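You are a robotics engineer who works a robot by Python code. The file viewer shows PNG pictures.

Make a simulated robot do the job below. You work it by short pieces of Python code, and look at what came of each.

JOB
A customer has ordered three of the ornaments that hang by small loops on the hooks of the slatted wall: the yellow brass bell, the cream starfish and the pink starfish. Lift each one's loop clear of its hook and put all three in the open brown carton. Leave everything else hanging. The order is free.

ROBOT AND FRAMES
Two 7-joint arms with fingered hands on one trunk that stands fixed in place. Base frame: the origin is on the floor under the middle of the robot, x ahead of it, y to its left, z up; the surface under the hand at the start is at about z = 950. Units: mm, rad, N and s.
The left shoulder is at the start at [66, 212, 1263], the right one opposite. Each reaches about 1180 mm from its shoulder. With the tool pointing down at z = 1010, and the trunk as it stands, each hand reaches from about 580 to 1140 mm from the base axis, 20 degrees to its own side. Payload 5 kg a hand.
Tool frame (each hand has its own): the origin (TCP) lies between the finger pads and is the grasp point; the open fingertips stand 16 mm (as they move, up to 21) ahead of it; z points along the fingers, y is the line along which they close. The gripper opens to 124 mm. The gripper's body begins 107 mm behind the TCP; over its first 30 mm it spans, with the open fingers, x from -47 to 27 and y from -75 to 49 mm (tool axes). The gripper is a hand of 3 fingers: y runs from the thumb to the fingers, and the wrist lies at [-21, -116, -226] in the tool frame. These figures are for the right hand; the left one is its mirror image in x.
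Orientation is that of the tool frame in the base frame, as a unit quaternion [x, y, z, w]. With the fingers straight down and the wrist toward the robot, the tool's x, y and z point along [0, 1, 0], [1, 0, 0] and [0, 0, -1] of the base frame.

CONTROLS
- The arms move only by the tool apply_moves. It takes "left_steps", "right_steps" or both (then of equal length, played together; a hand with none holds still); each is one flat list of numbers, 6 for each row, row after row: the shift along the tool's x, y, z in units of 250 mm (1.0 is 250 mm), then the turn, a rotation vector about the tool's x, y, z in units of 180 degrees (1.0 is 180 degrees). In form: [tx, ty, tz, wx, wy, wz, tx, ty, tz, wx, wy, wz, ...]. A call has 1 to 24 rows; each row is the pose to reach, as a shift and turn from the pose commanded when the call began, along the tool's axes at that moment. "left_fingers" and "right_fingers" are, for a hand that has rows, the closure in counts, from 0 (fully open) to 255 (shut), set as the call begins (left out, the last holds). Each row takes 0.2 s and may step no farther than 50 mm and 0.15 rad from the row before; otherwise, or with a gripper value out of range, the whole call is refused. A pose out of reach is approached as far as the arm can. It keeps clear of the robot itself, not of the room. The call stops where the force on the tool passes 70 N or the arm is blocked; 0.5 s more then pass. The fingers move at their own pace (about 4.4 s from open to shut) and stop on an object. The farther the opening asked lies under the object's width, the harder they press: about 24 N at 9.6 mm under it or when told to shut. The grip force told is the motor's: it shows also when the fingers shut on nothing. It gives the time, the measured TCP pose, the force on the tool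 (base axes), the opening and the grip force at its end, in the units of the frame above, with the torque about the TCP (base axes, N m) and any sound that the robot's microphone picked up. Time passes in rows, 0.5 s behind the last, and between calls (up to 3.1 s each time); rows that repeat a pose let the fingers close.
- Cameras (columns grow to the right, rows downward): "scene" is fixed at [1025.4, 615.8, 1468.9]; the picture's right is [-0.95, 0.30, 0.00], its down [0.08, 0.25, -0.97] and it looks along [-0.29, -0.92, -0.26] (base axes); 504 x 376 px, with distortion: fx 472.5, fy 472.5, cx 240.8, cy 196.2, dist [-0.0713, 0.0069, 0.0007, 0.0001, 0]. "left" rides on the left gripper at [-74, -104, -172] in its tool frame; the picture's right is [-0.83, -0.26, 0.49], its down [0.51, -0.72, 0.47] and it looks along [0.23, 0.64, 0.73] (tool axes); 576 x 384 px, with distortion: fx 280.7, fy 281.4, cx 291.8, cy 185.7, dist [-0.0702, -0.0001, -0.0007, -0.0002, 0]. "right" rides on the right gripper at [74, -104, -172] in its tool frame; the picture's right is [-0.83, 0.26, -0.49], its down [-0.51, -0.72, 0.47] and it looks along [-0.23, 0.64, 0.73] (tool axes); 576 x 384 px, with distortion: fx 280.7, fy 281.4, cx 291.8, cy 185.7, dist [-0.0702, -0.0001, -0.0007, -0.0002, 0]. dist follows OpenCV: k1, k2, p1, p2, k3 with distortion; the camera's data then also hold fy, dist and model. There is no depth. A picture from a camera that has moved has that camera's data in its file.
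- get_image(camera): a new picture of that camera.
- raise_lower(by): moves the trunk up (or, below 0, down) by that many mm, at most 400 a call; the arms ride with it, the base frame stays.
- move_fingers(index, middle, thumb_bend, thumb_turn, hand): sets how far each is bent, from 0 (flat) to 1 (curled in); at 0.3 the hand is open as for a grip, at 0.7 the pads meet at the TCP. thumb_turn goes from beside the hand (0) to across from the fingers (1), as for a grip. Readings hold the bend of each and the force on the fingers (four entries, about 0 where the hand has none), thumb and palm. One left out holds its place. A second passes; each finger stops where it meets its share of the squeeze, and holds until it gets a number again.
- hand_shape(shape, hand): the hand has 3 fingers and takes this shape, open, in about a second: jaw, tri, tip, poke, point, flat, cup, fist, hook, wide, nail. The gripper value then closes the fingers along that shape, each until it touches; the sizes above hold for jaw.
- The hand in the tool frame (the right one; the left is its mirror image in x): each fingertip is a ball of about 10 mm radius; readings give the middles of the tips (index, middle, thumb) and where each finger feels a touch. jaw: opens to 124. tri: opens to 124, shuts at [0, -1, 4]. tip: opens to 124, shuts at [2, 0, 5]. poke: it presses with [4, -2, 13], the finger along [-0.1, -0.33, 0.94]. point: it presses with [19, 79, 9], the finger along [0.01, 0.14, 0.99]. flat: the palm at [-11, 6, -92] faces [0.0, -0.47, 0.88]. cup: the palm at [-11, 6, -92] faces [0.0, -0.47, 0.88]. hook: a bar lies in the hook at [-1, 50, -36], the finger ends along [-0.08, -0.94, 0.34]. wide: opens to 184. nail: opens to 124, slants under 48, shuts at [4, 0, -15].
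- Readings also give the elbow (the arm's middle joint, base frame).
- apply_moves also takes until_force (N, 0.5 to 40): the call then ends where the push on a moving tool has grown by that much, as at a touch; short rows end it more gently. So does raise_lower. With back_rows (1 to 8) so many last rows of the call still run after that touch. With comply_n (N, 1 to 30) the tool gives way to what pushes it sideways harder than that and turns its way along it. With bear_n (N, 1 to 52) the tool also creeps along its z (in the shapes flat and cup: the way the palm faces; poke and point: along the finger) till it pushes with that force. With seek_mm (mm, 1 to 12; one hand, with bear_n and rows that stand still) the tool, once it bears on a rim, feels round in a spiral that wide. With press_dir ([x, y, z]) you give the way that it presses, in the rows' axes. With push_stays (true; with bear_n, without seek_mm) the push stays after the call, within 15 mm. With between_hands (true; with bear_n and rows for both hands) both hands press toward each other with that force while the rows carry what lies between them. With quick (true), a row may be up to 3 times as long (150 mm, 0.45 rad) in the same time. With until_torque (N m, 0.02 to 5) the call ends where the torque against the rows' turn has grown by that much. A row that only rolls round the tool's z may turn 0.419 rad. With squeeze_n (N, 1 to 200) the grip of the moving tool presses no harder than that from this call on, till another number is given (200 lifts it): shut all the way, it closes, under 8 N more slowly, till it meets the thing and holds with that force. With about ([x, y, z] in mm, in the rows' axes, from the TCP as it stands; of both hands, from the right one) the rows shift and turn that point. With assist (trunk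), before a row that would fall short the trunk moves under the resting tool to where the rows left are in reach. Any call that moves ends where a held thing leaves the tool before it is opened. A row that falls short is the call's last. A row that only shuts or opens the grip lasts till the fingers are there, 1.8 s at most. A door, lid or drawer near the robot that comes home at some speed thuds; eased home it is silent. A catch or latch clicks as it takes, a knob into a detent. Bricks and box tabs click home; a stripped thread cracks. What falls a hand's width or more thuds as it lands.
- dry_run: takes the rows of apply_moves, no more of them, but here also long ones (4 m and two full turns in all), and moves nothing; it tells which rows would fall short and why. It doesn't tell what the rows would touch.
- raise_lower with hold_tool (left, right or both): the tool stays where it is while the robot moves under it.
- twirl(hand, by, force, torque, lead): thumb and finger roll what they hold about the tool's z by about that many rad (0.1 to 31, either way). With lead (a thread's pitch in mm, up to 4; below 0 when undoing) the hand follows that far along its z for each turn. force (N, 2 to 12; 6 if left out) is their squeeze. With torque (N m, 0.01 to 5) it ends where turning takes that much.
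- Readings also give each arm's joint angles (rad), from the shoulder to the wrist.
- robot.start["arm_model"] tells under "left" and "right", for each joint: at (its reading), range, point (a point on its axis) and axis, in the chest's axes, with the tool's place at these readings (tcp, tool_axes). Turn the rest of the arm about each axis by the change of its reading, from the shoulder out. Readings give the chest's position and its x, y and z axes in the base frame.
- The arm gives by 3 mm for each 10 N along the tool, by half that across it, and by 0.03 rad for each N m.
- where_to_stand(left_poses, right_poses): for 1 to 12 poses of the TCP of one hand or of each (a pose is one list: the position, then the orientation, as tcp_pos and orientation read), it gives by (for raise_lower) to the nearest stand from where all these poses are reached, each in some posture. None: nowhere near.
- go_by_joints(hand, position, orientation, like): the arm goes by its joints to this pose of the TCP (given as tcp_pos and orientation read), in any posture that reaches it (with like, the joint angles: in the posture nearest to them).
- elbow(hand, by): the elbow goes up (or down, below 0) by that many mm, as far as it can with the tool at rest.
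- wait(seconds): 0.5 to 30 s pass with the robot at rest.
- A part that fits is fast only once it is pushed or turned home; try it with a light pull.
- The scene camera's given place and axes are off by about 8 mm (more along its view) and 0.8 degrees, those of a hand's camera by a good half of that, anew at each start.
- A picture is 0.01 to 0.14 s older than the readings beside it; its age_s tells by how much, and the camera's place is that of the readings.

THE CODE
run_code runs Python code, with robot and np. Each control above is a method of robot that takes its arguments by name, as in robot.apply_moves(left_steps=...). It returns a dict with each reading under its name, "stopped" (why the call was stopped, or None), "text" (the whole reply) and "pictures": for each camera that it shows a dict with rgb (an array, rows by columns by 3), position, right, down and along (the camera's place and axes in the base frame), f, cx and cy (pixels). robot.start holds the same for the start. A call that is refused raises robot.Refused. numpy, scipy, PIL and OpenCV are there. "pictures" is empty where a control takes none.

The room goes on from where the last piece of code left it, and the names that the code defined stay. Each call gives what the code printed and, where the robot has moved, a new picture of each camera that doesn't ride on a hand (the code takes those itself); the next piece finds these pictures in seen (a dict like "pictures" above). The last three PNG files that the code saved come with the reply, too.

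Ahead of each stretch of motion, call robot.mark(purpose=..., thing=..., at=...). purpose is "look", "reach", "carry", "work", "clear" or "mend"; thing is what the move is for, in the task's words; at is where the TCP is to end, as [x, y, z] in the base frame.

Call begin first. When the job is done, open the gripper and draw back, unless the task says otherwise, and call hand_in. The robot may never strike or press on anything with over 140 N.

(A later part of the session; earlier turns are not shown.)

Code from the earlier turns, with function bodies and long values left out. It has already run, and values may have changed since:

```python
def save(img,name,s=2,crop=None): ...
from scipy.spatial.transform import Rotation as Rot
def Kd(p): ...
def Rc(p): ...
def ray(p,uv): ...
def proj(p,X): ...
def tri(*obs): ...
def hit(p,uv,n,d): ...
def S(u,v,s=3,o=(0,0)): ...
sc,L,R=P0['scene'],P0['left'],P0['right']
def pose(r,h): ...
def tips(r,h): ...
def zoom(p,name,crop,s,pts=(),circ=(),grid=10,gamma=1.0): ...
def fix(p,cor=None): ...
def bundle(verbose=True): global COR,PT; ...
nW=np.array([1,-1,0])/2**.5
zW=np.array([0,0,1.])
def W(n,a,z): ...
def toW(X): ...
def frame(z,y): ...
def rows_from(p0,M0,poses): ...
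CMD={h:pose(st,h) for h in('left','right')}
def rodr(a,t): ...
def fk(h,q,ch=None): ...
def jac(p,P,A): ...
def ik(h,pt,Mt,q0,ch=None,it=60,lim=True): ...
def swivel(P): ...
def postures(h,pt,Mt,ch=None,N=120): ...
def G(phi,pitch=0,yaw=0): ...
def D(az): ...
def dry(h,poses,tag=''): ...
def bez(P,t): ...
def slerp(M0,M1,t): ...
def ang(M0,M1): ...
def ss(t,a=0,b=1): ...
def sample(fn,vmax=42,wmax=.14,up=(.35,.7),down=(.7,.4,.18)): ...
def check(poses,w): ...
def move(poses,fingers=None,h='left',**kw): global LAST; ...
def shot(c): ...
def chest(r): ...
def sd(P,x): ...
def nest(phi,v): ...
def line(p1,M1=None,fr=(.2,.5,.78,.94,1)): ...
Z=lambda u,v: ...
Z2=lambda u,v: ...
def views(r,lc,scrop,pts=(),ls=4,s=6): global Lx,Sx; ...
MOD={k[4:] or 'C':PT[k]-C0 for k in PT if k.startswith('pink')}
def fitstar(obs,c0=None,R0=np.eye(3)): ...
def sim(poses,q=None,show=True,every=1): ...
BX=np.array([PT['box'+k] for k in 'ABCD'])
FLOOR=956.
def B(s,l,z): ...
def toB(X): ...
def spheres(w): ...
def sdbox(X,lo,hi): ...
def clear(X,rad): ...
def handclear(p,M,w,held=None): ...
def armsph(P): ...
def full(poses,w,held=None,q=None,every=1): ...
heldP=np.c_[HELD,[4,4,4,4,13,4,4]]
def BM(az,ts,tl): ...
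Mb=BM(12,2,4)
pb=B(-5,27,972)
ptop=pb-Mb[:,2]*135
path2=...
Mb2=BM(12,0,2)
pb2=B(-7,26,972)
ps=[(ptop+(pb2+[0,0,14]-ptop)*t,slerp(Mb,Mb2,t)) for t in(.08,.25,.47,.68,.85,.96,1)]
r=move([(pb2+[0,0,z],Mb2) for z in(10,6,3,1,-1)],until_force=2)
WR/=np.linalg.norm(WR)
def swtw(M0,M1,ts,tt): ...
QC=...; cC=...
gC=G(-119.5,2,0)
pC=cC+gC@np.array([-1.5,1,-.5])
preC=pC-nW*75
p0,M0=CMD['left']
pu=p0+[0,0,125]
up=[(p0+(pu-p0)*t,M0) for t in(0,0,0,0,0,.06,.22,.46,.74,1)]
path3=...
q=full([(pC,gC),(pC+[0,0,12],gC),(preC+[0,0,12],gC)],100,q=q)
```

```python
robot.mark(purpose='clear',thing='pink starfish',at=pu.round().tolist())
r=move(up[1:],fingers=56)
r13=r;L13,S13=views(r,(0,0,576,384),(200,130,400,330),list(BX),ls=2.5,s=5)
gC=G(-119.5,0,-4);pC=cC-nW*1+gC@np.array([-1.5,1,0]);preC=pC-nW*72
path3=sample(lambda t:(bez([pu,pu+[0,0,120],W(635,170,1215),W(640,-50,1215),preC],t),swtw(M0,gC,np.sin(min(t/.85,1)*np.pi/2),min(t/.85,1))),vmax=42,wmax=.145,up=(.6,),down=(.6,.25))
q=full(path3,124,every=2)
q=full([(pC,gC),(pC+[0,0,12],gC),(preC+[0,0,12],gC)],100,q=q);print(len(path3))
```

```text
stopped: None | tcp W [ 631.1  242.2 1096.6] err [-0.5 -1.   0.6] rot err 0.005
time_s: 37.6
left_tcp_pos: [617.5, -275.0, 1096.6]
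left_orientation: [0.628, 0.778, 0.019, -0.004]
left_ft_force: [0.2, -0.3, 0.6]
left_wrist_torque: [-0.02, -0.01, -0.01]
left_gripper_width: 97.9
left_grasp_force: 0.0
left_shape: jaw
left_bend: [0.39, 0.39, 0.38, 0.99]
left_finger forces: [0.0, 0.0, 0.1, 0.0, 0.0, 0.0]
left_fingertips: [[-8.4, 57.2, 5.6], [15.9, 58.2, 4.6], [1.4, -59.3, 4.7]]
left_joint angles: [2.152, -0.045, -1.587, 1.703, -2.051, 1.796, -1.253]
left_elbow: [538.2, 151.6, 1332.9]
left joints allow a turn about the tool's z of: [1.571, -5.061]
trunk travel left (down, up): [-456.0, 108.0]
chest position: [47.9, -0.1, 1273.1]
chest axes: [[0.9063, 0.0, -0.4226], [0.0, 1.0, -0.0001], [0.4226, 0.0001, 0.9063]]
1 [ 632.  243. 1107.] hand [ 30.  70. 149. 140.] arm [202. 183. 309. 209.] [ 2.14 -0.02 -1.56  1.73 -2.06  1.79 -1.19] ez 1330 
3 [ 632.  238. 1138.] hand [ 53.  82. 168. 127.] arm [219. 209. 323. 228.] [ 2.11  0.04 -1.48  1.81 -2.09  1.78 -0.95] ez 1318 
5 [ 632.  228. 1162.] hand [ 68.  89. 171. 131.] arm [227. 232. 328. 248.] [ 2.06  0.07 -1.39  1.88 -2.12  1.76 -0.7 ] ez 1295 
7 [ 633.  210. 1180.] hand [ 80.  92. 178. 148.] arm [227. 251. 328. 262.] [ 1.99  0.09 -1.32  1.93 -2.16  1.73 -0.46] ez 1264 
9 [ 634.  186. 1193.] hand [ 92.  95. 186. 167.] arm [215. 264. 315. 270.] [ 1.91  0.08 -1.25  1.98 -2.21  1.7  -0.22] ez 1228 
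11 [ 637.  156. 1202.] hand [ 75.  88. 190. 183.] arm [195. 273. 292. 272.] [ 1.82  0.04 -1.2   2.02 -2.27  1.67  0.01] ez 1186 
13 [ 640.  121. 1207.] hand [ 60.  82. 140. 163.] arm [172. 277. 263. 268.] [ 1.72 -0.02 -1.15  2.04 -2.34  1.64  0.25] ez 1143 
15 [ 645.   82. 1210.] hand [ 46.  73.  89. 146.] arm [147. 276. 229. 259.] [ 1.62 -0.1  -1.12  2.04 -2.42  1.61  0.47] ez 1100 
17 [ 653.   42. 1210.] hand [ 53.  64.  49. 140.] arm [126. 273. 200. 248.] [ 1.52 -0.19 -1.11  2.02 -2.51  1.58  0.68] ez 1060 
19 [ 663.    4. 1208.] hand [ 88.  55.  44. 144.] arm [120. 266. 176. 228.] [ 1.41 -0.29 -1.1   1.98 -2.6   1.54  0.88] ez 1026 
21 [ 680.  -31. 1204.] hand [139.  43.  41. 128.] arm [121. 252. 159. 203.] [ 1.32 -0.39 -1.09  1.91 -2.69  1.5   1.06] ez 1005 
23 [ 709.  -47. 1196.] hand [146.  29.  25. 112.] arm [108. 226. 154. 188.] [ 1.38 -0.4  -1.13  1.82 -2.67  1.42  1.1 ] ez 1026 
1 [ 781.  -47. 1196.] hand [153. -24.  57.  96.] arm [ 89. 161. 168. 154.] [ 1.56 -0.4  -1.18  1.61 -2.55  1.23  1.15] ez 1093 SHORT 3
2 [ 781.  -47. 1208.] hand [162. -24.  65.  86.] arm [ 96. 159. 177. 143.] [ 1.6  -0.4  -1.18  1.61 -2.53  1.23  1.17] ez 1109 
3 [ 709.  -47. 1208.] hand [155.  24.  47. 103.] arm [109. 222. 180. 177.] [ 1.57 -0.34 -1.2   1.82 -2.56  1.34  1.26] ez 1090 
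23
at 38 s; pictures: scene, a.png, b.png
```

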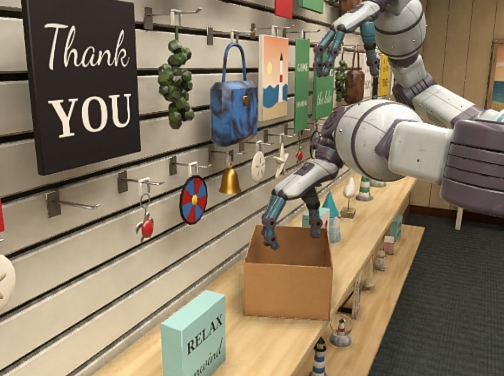

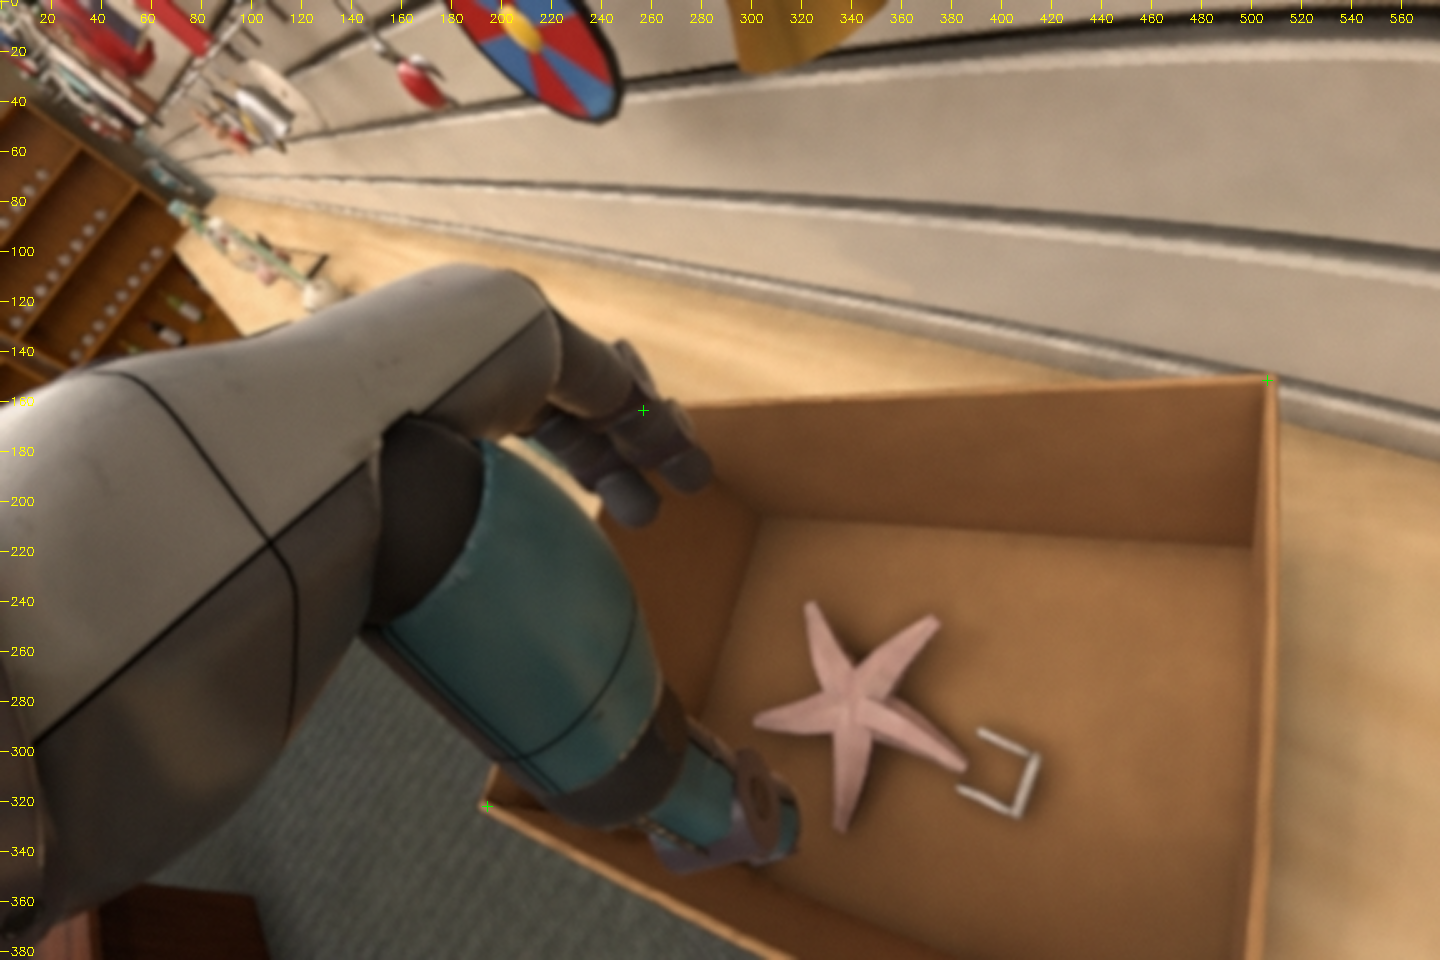

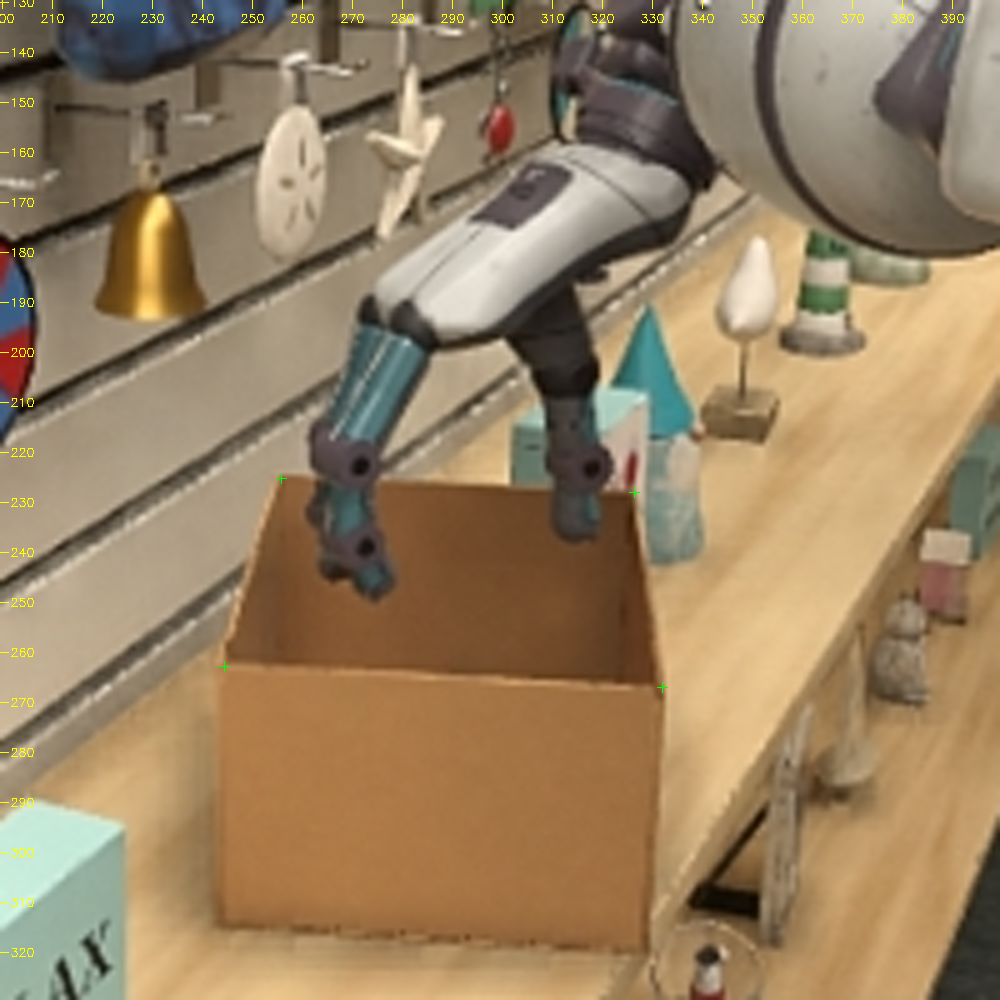

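```python
preC=pC-nW*68+zW*5
path3=sample(lambda t:(bez([pu,pu+[0,0,120],W(635,170,1215),W(640,-50,1215),preC],t),swtw(M0,gC,np.sin(min(t/.85,1)*np.pi/2),min(t/.85,1))),vmax=42,wmax=.145,up=(.6,),down=(.6,.25))
d=dry('left',path3+[(pC,gC)]);assert 'every row' in d['text']
robot.mark(purpose='reach',thing='cream starfish',at=pC.round().tolist())
r=move(path3,fingers=0)
ck=[cC+QC@MOD[k] for k in MOD]
r14=r;L14,S14=views(r,(160,130,440,384),(250,110,350,200),ck,s=10)
zoom(fix(S14),'b.png',(250,110,350,200),10,circ=[(t,10) for t in tips(r,'left')])
```

```text
every row is in reach
stopped: None | tcp W [ 714.5  -47.4 1203.3] err [ 1.3 -0.2  1.9] rot err 0.005
time_s: 42.6
left_tcp_pos: [471.7, -538.8, 1203.3]
left_orientation: [0.408, -0.578, 0.703, -0.073]
left_ft_force: [0.2, 0.8, -0.5]
left_wrist_torque: [-0.03, -0.02, -0.02]
left_gripper_width: 124.0
left_grasp_force: 0.0
left_shape: jaw
left_bend: [0.3, 0.3, 0.3, 0.97]
left_finger forces: [0.0, 0.0, 0.1, 0.0, 0.0, 0.1]
left_fingertips: [[-9.0, 70.9, 3.4], [16.4, 70.8, 4.6], [-0.6, -73.2, 1.9]]
left_joint angles: [2.094, -0.232, -1.518, 1.81, -2.351, 0.972, 1.731]
left_elbow: [518.1, 68.9, 1304.2]
left joints allow a turn about the tool's z of: [0.698, -2.269]
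trunk travel left (down, up): [-456.0, 108.0]
chest position: [47.6, 0.1, 1272.7]
chest axes: [[0.9062, -0.0002, -0.4229], [0.0001, 1.0, -0.0003], [0.4229, 0.0002, 0.9062]]
at 43 s; pictures: scene, a.png, b.png
```

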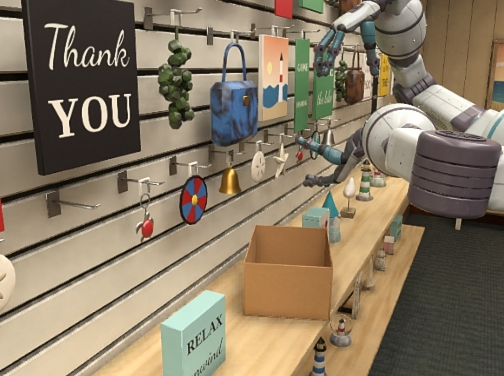

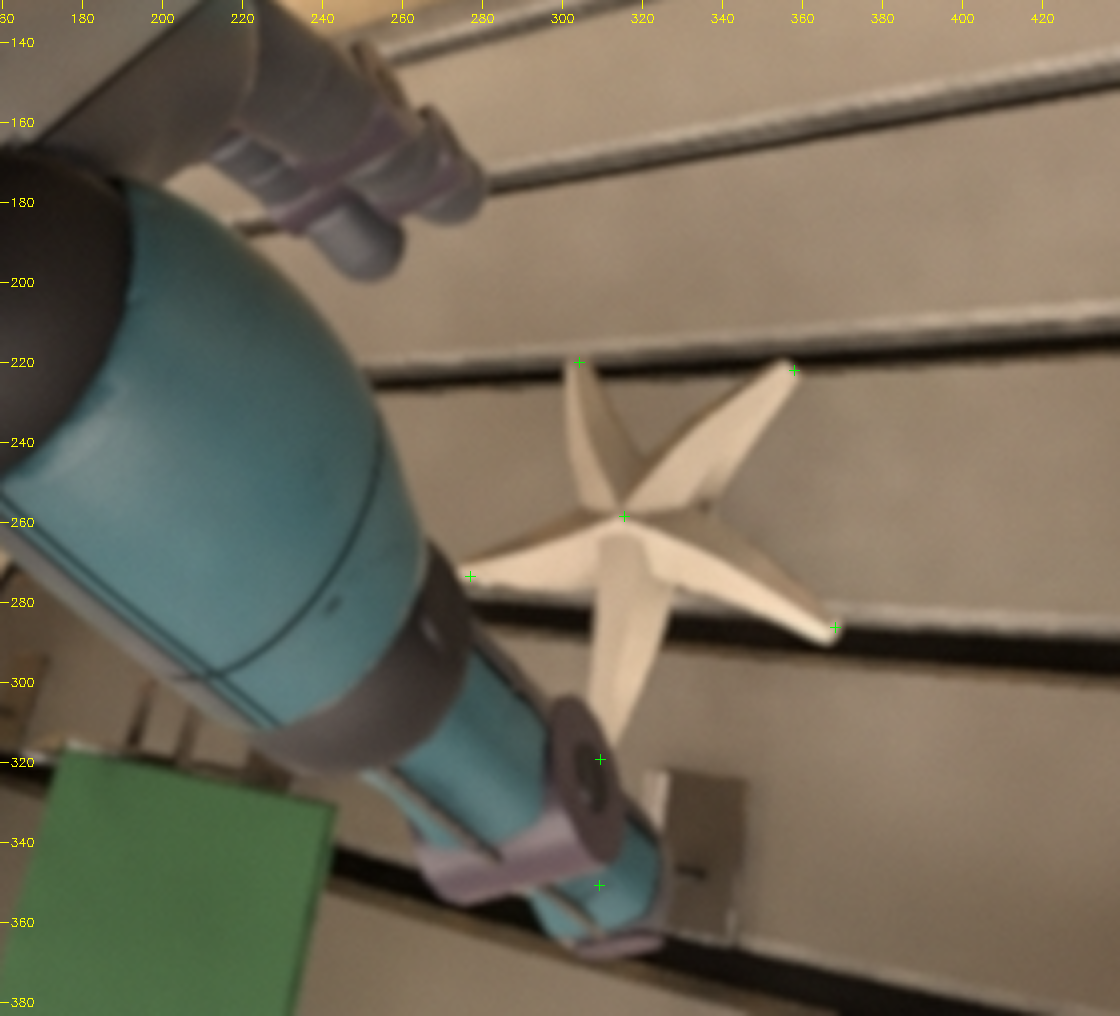

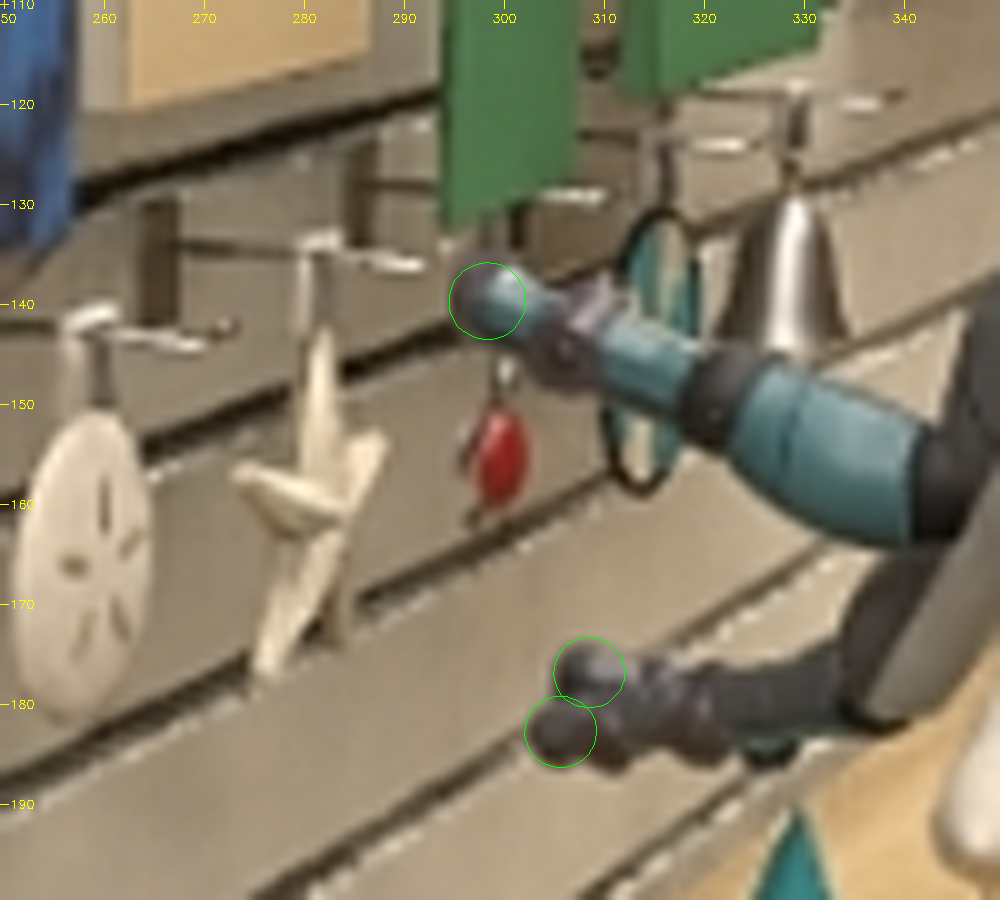

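```python
L14b=shot('left')
cC,QC=fitstar([(sc,k,uv) for k,uv in dict(L=(273.3,156.8),R=(287.5,153.6),T=(281.8,143),BL=(276.3,176.8),BR=(283.3,173.8),C=(284,161.3),loop=(281.5,133.7)).items()]+[(p_,k,Z(*uv)) for p_ in(L14,L14b) for k,uv in dict(L=(832,631),R=(463,575),BL=(789,366),BR=(575,360),C=(621,514)).items()],W(780,-49,1198))
gC=G(-119.7,0,-4);pC=cC-nW*.5+gC@np.array([-1.3,.8,0])
ps=line(pC,gC,fr=(.1,.32,.58,.8,.94,1));dry('left',ps)
r=move(ps)
ck=[cC+QC@MOD[k] for k in MOD]
p,M=pose(r,'left');print({k:(M.T@(cC+QC@MOD[k]-p)).round(1).tolist() for k in MOD})
r15=r;L15,S15=views(r,(160,130,440,384),(250,110,350,200),ck,s=10)
```

```text
centre [ 782.5  -49.3 1197.8] rot deg (n,a,z) [-0.4 -0.1 -0.8] rms 0.6
 every row is in reach
stopped: None | tcp W [ 781.8  -50.4 1196.6] err [-0.2 -1.8  0.1] rot err 0.001
time_s: 44.0
left_tcp_pos: [517.2, -588.5, 1196.6]
left_orientation: [0.409, -0.577, 0.704, -0.07]
left_ft_force: [-0.1, -0.5, -1.5]
left_wrist_torque: [-0.01, 0.04, 0.02]
left_gripper_width: 124.0
left_grasp_force: 0.1
left_shape: jaw
left_bend: [0.3, 0.3, 0.3, 0.97]
left_finger forces: [0.0, 0.0, 0.0, 0.1, 0.0, 0.0]
left_fingertips: [[-9.0, 70.9, 3.4], [16.4, 70.8, 4.6], [-0.6, -73.2, 1.9]]
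left_joint angles: [2.087, -0.298, -1.531, 1.607, -2.297, 0.867, 1.621]
left_elbow: [508.2, 34.4, 1301.3]
left joints allow a turn about the tool's z of: [0.524, -2.094]
trunk travel left (down, up): [-456.0, 108.0]
chest position: [48.3, 0.3, 1271.4]
chest axes: [[0.9052, 0.0001, -0.425], [0.0, 1.0, 0.0003], [0.425, -0.0002, 0.9052]]
{'C': [0.1, -0.8, -10.0], 'L': [-31.7, -41.4, -2.1], 'R': [48.9, 11.4, 3.3], 'BR': [1.3, 50.4, 2.2], 'loop': [36.5, -66.9, 0.5], 'BL': [-48.5, 15.3, -1.2], 'T': [28.0, -43.8, 0.7]}
at 44 s; pictures: scene, a.png, b.png
```

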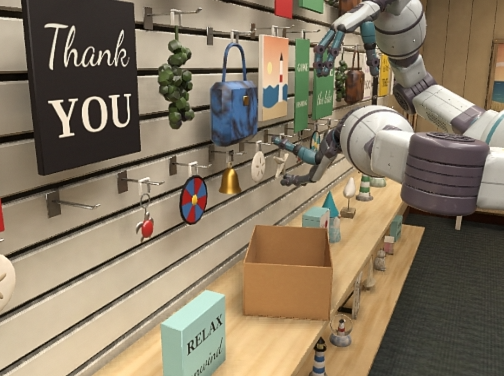

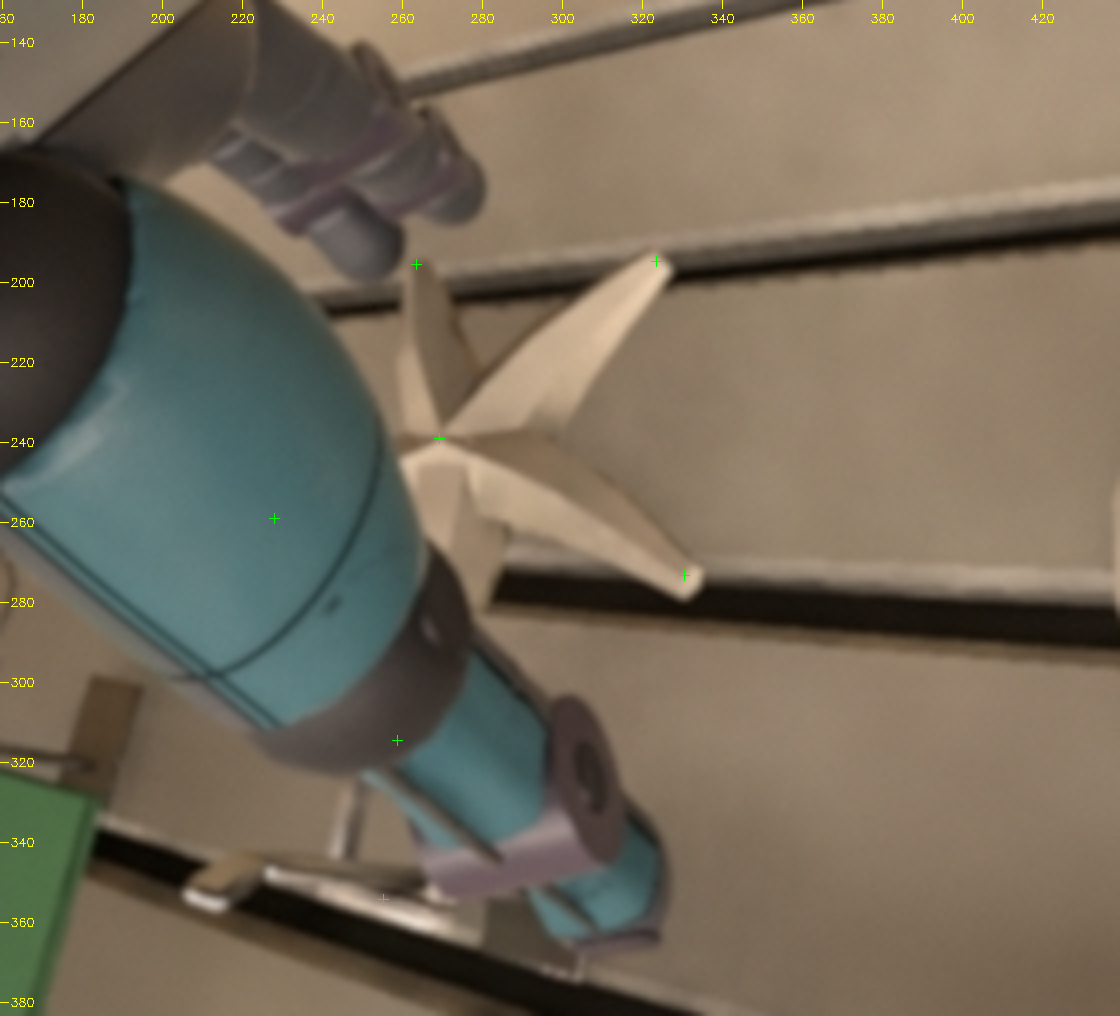

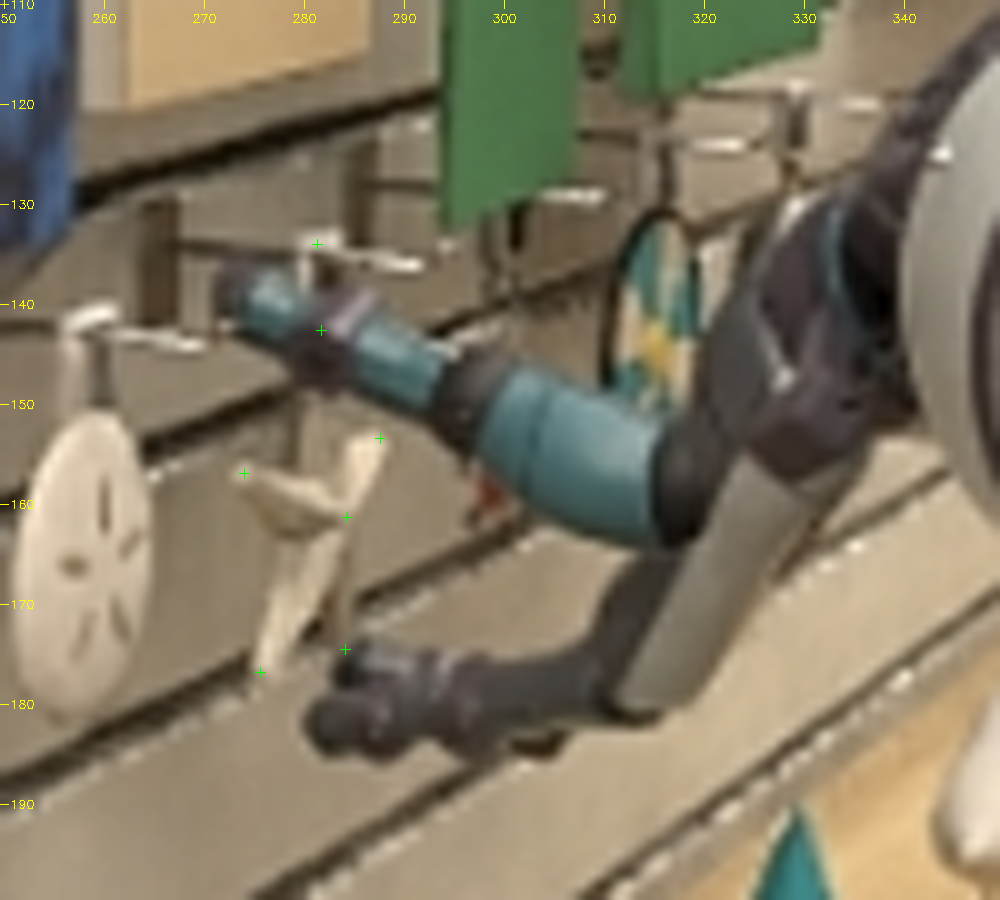

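```python
pC2=pC+gC@np.array([-1,0,1.5])
r=move(line(pC2,gC,fr=(.6,1,1,1,1,1,1,1,1)),fingers=112,squeeze_n=8)
r16=r;L16,S16=views(r,(160,130,440,384),(250,110,350,200),ck,s=10)
```

```text
stopped: None | tcp W [ 782.8  -48.1 1197.4] err [-0.9 -0.3  1.4] rot err 0.004
time_s: 45.9
left_tcp_pos: [519.5, -587.5, 1197.4]
left_orientation: [0.41, -0.575, 0.704, -0.07]
left_ft_force: [-0.2, -0.4, -0.7]
left_mean force: [0.23, -0.13, 0.05]
left_wrist_torque: [0.02, -0.01, 0.0]
left_gripper_width: 81.0
left_grasp_force: 7.7
left_shape: jaw
left_bend: [0.44, 0.44, 0.44, 0.99]
left_finger forces: [4.7, 2.7, 0.0, 0.0, 7.4, 0.0]
left_fingertips: [[-8.8, 49.6, 5.4], [15.9, 49.6, 3.9], [0.1, -52.8, 2.5]]
left_touch: [[-5.0, 45.0, -2.0], [10.5, 43.6, 1.8], [1.6, -46.7, -4.2]]
left_joint angles: [2.087, -0.297, -1.531, 1.606, -2.295, 0.866, 1.616]
left_elbow: [513.1, 37.3, 1298.7]
left joints allow a turn about the tool's z of: [0.524, -2.094]
trunk travel left (down, up): [-456.0, 108.0]
chest position: [48.3, 0.6, 1271.4]
chest axes: [[0.9052, 0.0, -0.425], [0.0, 1.0, 0.0], [0.425, 0.0, 0.9052]]
at 46 s; pictures: scene, a.png, b.png
```

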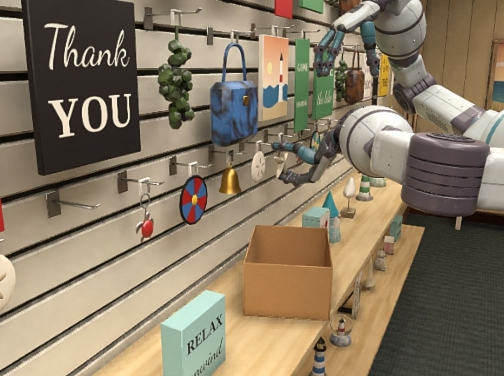

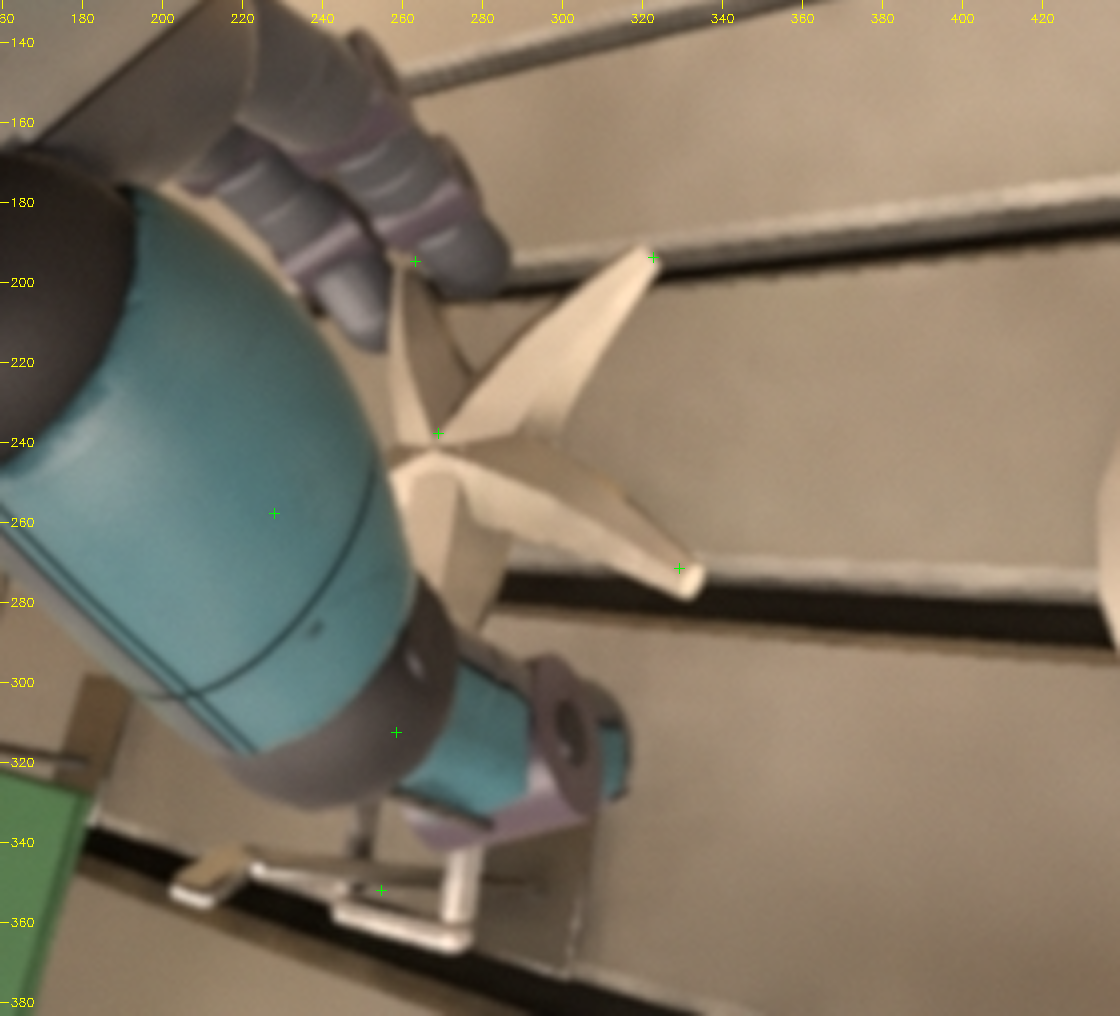

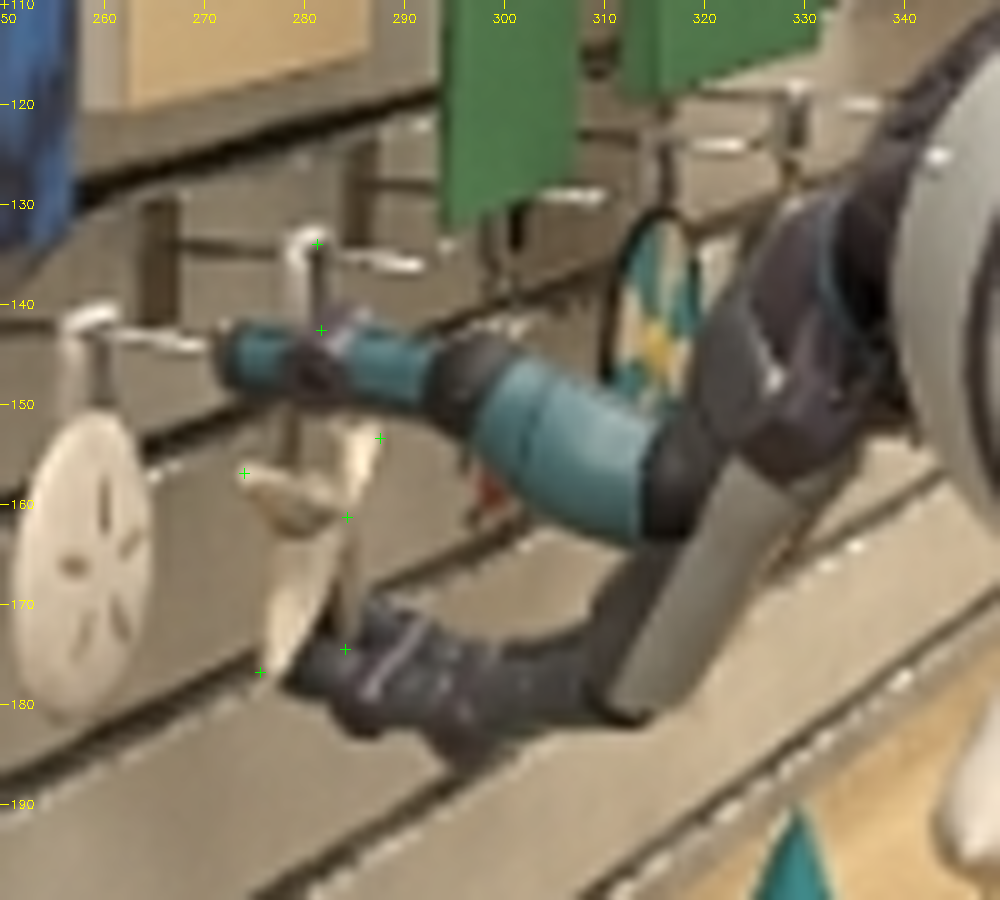

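```python
Z3=lambda u,v:S(u,v,10,(250,110))
c16,Q16=fitstar([(S16,k,Z3(*uv)) for k,uv in dict(L=(243,475),R=(368,430),BL=(274,672),loop=(307,239)).items()]+[(L16,k,Z(*uv)) for k,uv in dict(L=(692,581),BL=(650,256),BR=(401,260),C=(436,450),loop=(402,925)).items()],cC)
print({k:toW(c16+Q16@MOD[k]).tolist() for k in MOD})
hk=[toW(tri((fix(L16),Z(*a)),(fix(S16),Z3(*b)))[0]) for a,b in(((190,893),(447,245)),((245,864),(415,265)),((525,885),(170,243)))];print(hk)
lp=toW(c16+Q16@MOD['loop']); ah=np.mean([h[1] for h in hk[:2]]);da=ah-lp[1]; dz=1284-lp[2]; print(da,dz)
assert abs(da)<9 and 6<dz<13
b=pose(r16,'left')[0]
ps=[(b+W(n,da*t,dz*u),gC) for n,t,u in((0,.1,.2),(-1,.5,.65),(-4,.85,.92),(-9,1,1),(-14,1,1),(-17,1,1))]
robot.mark(purpose='carry',thing='cream starfish',at=B(5,-30,978).round().tolist())
r=move(ps,fingers=255,squeeze_n=8)
r17=r;L17,S17=views(r,(160,130,440,384),(250,110,350,200),s=10)
```

```text
centre [ 780.2  -45.9 1200.8] rot deg (n,a,z) [-1.6  3.   0.7] rms 0.87
{'C': [769.6, -46.3, 1200.9], 'L': [780.6, 1.4, 1218.9], 'R': [781.5, -95.0, 1214.8], 'BR': [778.2, -74.1, 1157.1], 'loop': [784.1, -44.1, 1275.7], 'BL': [777.8, -13.3, 1161.6], 'T': [782.9, -48.7, 1251.4]}
[array([ 745.2,  -52.1, 1275.3]), array([ 753.5,  -50.8, 1270. ]), array([ 827.1,  -50.7, 1270.2])]
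-7.350000000000001 8.299999999999955
stopped: None | tcp W [ 765.9  -54.  1206.6] err [0.2 1.4 0.9] rot err 0.004
time_s: 47.6
left_tcp_pos: [503.4, -579.8, 1206.6]
left_orientation: [0.41, -0.575, 0.704, -0.07]
left_ft_force: [-0.1, 0.3, -0.3]
left_wrist_torque: [0.0, 0.0, 0.0]
left_gripper_width: 80.4
left_grasp_force: 8.1
left_shape: jaw
left_bend: [0.45, 0.44, 0.44, 0.99]
left_finger forces: [4.4, 3.1, 0.1, 0.0, 7.1, 0.0]
left_fingertips: [[-9.2, 49.0, 6.0], [15.9, 49.6, 3.9], [0.1, -52.8, 2.5]]
left_touch: [[-5.0, 43.5, 0.7], [11.5, 43.6, 1.8], [1.1, -44.9, -4.2]]
left_joint angles: [2.103, -0.293, -1.52, 1.648, -2.302, 0.895, 1.651]
left_elbow: [512.1, 38.3, 1308.0]
left joints allow a turn about the tool's z of: [0.524, -2.094]
trunk travel left (down, up): [-456.0, 108.0]
chest position: [48.3, 0.5, 1271.2]
chest axes: [[0.9051, 0.0, -0.4253], [0.0, 1.0, 0.0], [0.4253, -0.0001, 0.9051]]
at 48 s; pictures: scene, a.png, b.png
```

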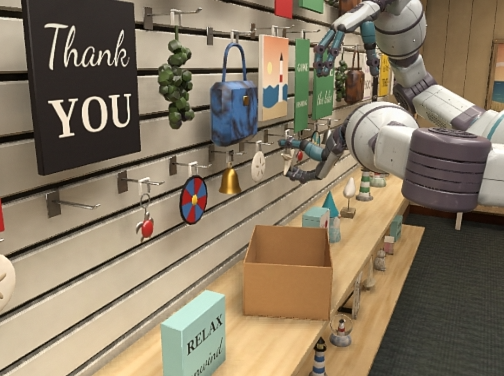

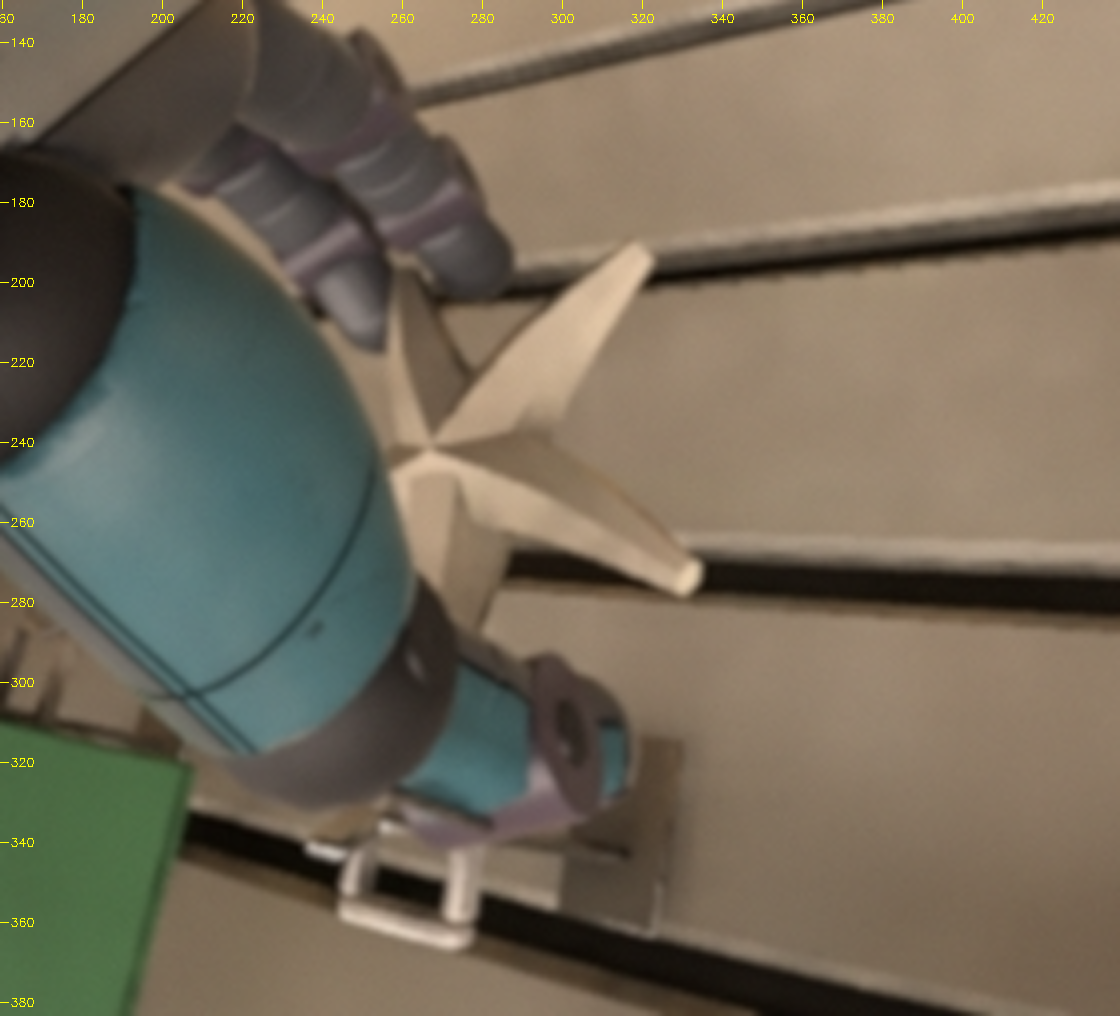

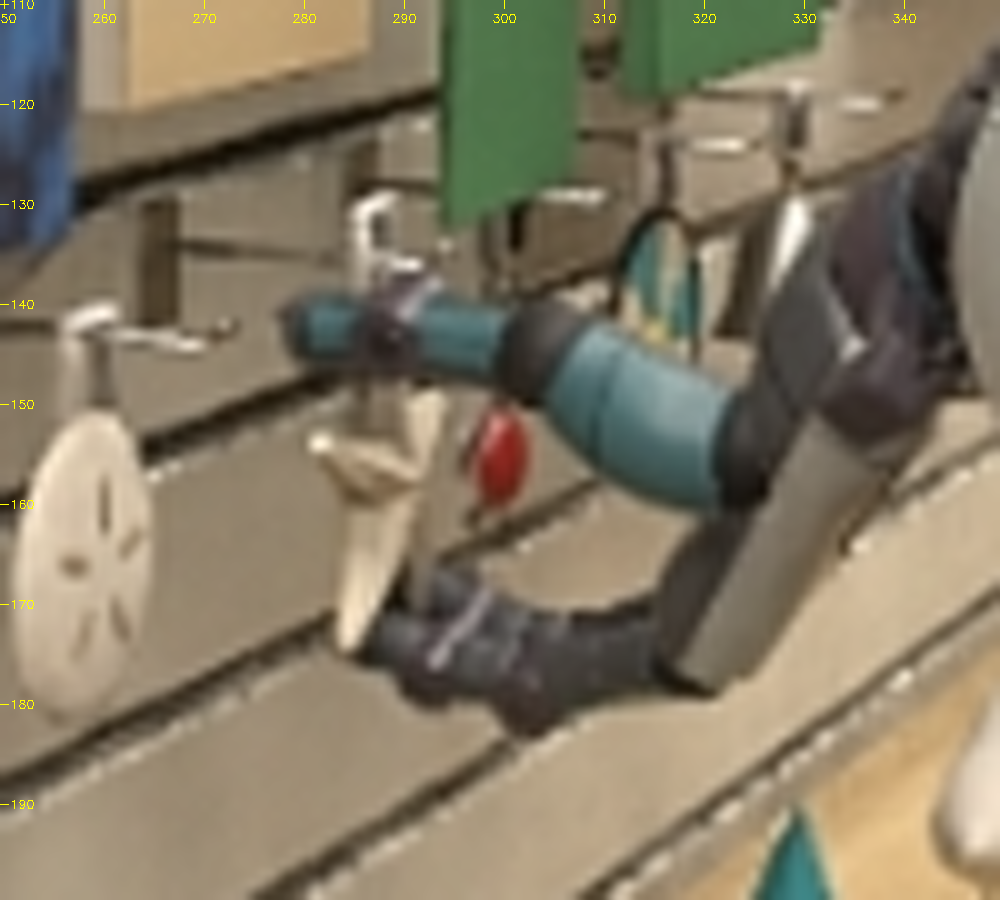

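```python
c17,Q17=fitstar([(S17,k,Z3(*uv)) for k,uv in dict(L=(320,442),R=(428,400),BL=(350,645),loop=(374,203)).items()]+[(L17,k,Z(*uv)) for k,uv in dict(L=(688,577),BL=(641,252),BR=(400,260),C=(431,450),loop=(405,923)).items()],cC)
print({k:toW(c17+Q17@MOD[k]).tolist() for k in MOD})
p17,M17=pose(r17,'left'); heldC=np.c_[np.array([M17.T@(c17+Q17@MOD[k]-p17) for k in MOD]),[4,4,4,4,13,4,4]];print(heldC.round(1))
lp=toW(c17+Q17@MOD['loop']); da=-51-lp[1]; dz=1286.5-lp[2]; print(da,dz)
assert abs(da)<4 and abs(dz)<5
b=CMD['left'][0]
r=move([(b+W(n,da*t,dz*t+e),gC) for n,t,e in((-4,.3,0),(-12,.7,0),(-22,1,0),(-33,1,0),(-44,1,1),(-53,1,3),(-58,1,5))])
r18=r;L18,S18=views(r,(160,130,440,384),(250,110,350,200),s=10)
pinkB={k:toB(hit(fix(L13),S(*uv,2.5),zW,z))[0].round() for k,(uv,z) in dict(C=((851,707),977),BL=((811,604),966),L=((935,621),966),T=((962,767),964),R=((841,829),966),BR=((756,721),966),loop=((1025,786),962)).items()};print(pinkB)
for az in(5,15,25,35,45):
  for l in(-25,-35,-45):
    best=max(((tuple(np.min([handclear(B(s,l,976)-BM(az,ts,tl)[:,2]*d,BM(az,ts,tl),94,heldC) for d in(0,45,90,135)],0).round(1).tolist()),s,ts,tl) for s in range(-12,24,4) for ts in(0,5) for tl in(0,-5)))
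    print(az,l,best)
```

```text
centre [ 763.1  -53.3 1209.1] rot deg (n,a,z) [-1.7  3.8  2.8] rms 0.71
{'C': [752.5, -54.0, 1209.4], 'L': [762.0, -5.9, 1227.2], 'R': [766.4, -102.2, 1223.2], 'BR': [761.5, -81.5, 1165.4], 'loop': [768.0, -51.2, 1283.9], 'BL': [758.8, -20.8, 1170.0], 'T': [766.6, -55.8, 1259.7]}
[[  2.2  -2.  -13.4   4. ]
 [-31.2 -41.6  -7.1   4. ]
 [ 49.9   9.5   3.7   4. ]
 [  3.6  49.5  -2.7   4. ]
 [ 35.9 -68.6   2.   13. ]
 [-46.6  15.5  -9.4   4. ]
 [ 27.9 -45.2   0.9   4. ]]
0.20000000000000284 2.599999999999909
stopped: None | tcp W [ 708.4  -54.7 1212.6] err [ 0.6  0.5 -0.7] rot err 0.004
time_s: 49.5
left_tcp_pos: [462.2, -539.6, 1212.6]
left_orientation: [0.41, -0.575, 0.704, -0.069]
left_ft_force: [0.3, -0.5, 0.4]
left_wrist_torque: [0.04, 0.03, -0.02]
left_gripper_width: 80.4
left_grasp_force: 8.0
left_shape: jaw
left_bend: [0.45, 0.44, 0.44, 0.99]
left_finger forces: [4.3, 3.1, 0.0, 0.1, 7.0, 0.0]
left_fingertips: [[-9.2, 49.0, 6.0], [15.9, 49.6, 3.9], [0.1, -52.8, 2.5]]
left_touch: [[-4.9, 44.1, -0.6], [12.1, 44.4, 1.5], [1.1, -44.5, -4.4]]
left_joint angles: [2.169, -0.239, -1.536, 1.815, -2.328, 0.942, 1.796]
left_elbow: [519.2, 63.3, 1337.7]
left joints allow a turn about the tool's z of: [0.698, -2.094]
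trunk travel left (down, up): [-456.0, 108.0]
chest position: [48.2, 0.6, 1271.5]
chest axes: [[0.9053, 0.0, -0.4249], [0.0, 1.0, 0.0], [0.4249, 0.0, 0.9053]]
{'C': array([ -8.,  27., 977.]), 'BL': array([ 37.,  66., 966.]), 'L': array([ 37.,   3., 966.]), 'T': array([-20., -20., 964.]), 'R': array([-56.,  24., 966.]), 'BR': array([-23.,  79., 966.]), 'loop': array([-21., -44., 962.])}
5 -25 ((-1.0, 42.5, 43.4, 126.1), 4, 0, -5)
5 -35 ((-1.0, 39.8, 46.6, 118.7), 4, 0, -5)
5 -45 ((-1.0, 37.2, 49.7, 110.8), 4, 0, -5)
15 -25 ((3.9, 41.3, 53.1, 108.6), 8, 0, -5)
15 -35 ((3.9, 38.0, 56.4, 100.7), 8, 0, -5)
15 -45 ((3.9, 34.6, 59.6, 93.0), 8, 0, -5)
25 -25 ((8.8, 19.1, 61.3, 93.0), 8, 0, -5)
25 -35 ((8.8, 15.8, 64.5, 85.4), 8, 0, -5)
25 -45 ((8.8, 12.4, 67.7, 78.0), 8, 0, -5)
35 -25 ((15.3, -5.8, 74.7, 80.6), 12, 0, -5)
35 -35 ((15.3, -9.2, 77.9, 73.3), 12, 0, -5)
35 -45 ((10.0, 13.8, 80.0, 75.1), 12, 5, -5)
45 -25 ((23.4, -18.5, 76.1, 58.6), 8, 0, 0)
45 -35 ((14.7, 1.5, 79.0, 70.2), 8, 5, -5)
45 -45 ((4.7, 5.6, 74.9, 65.2), 0, 5, -5)
at 49 s; pictures: scene, a.png, b.png
```

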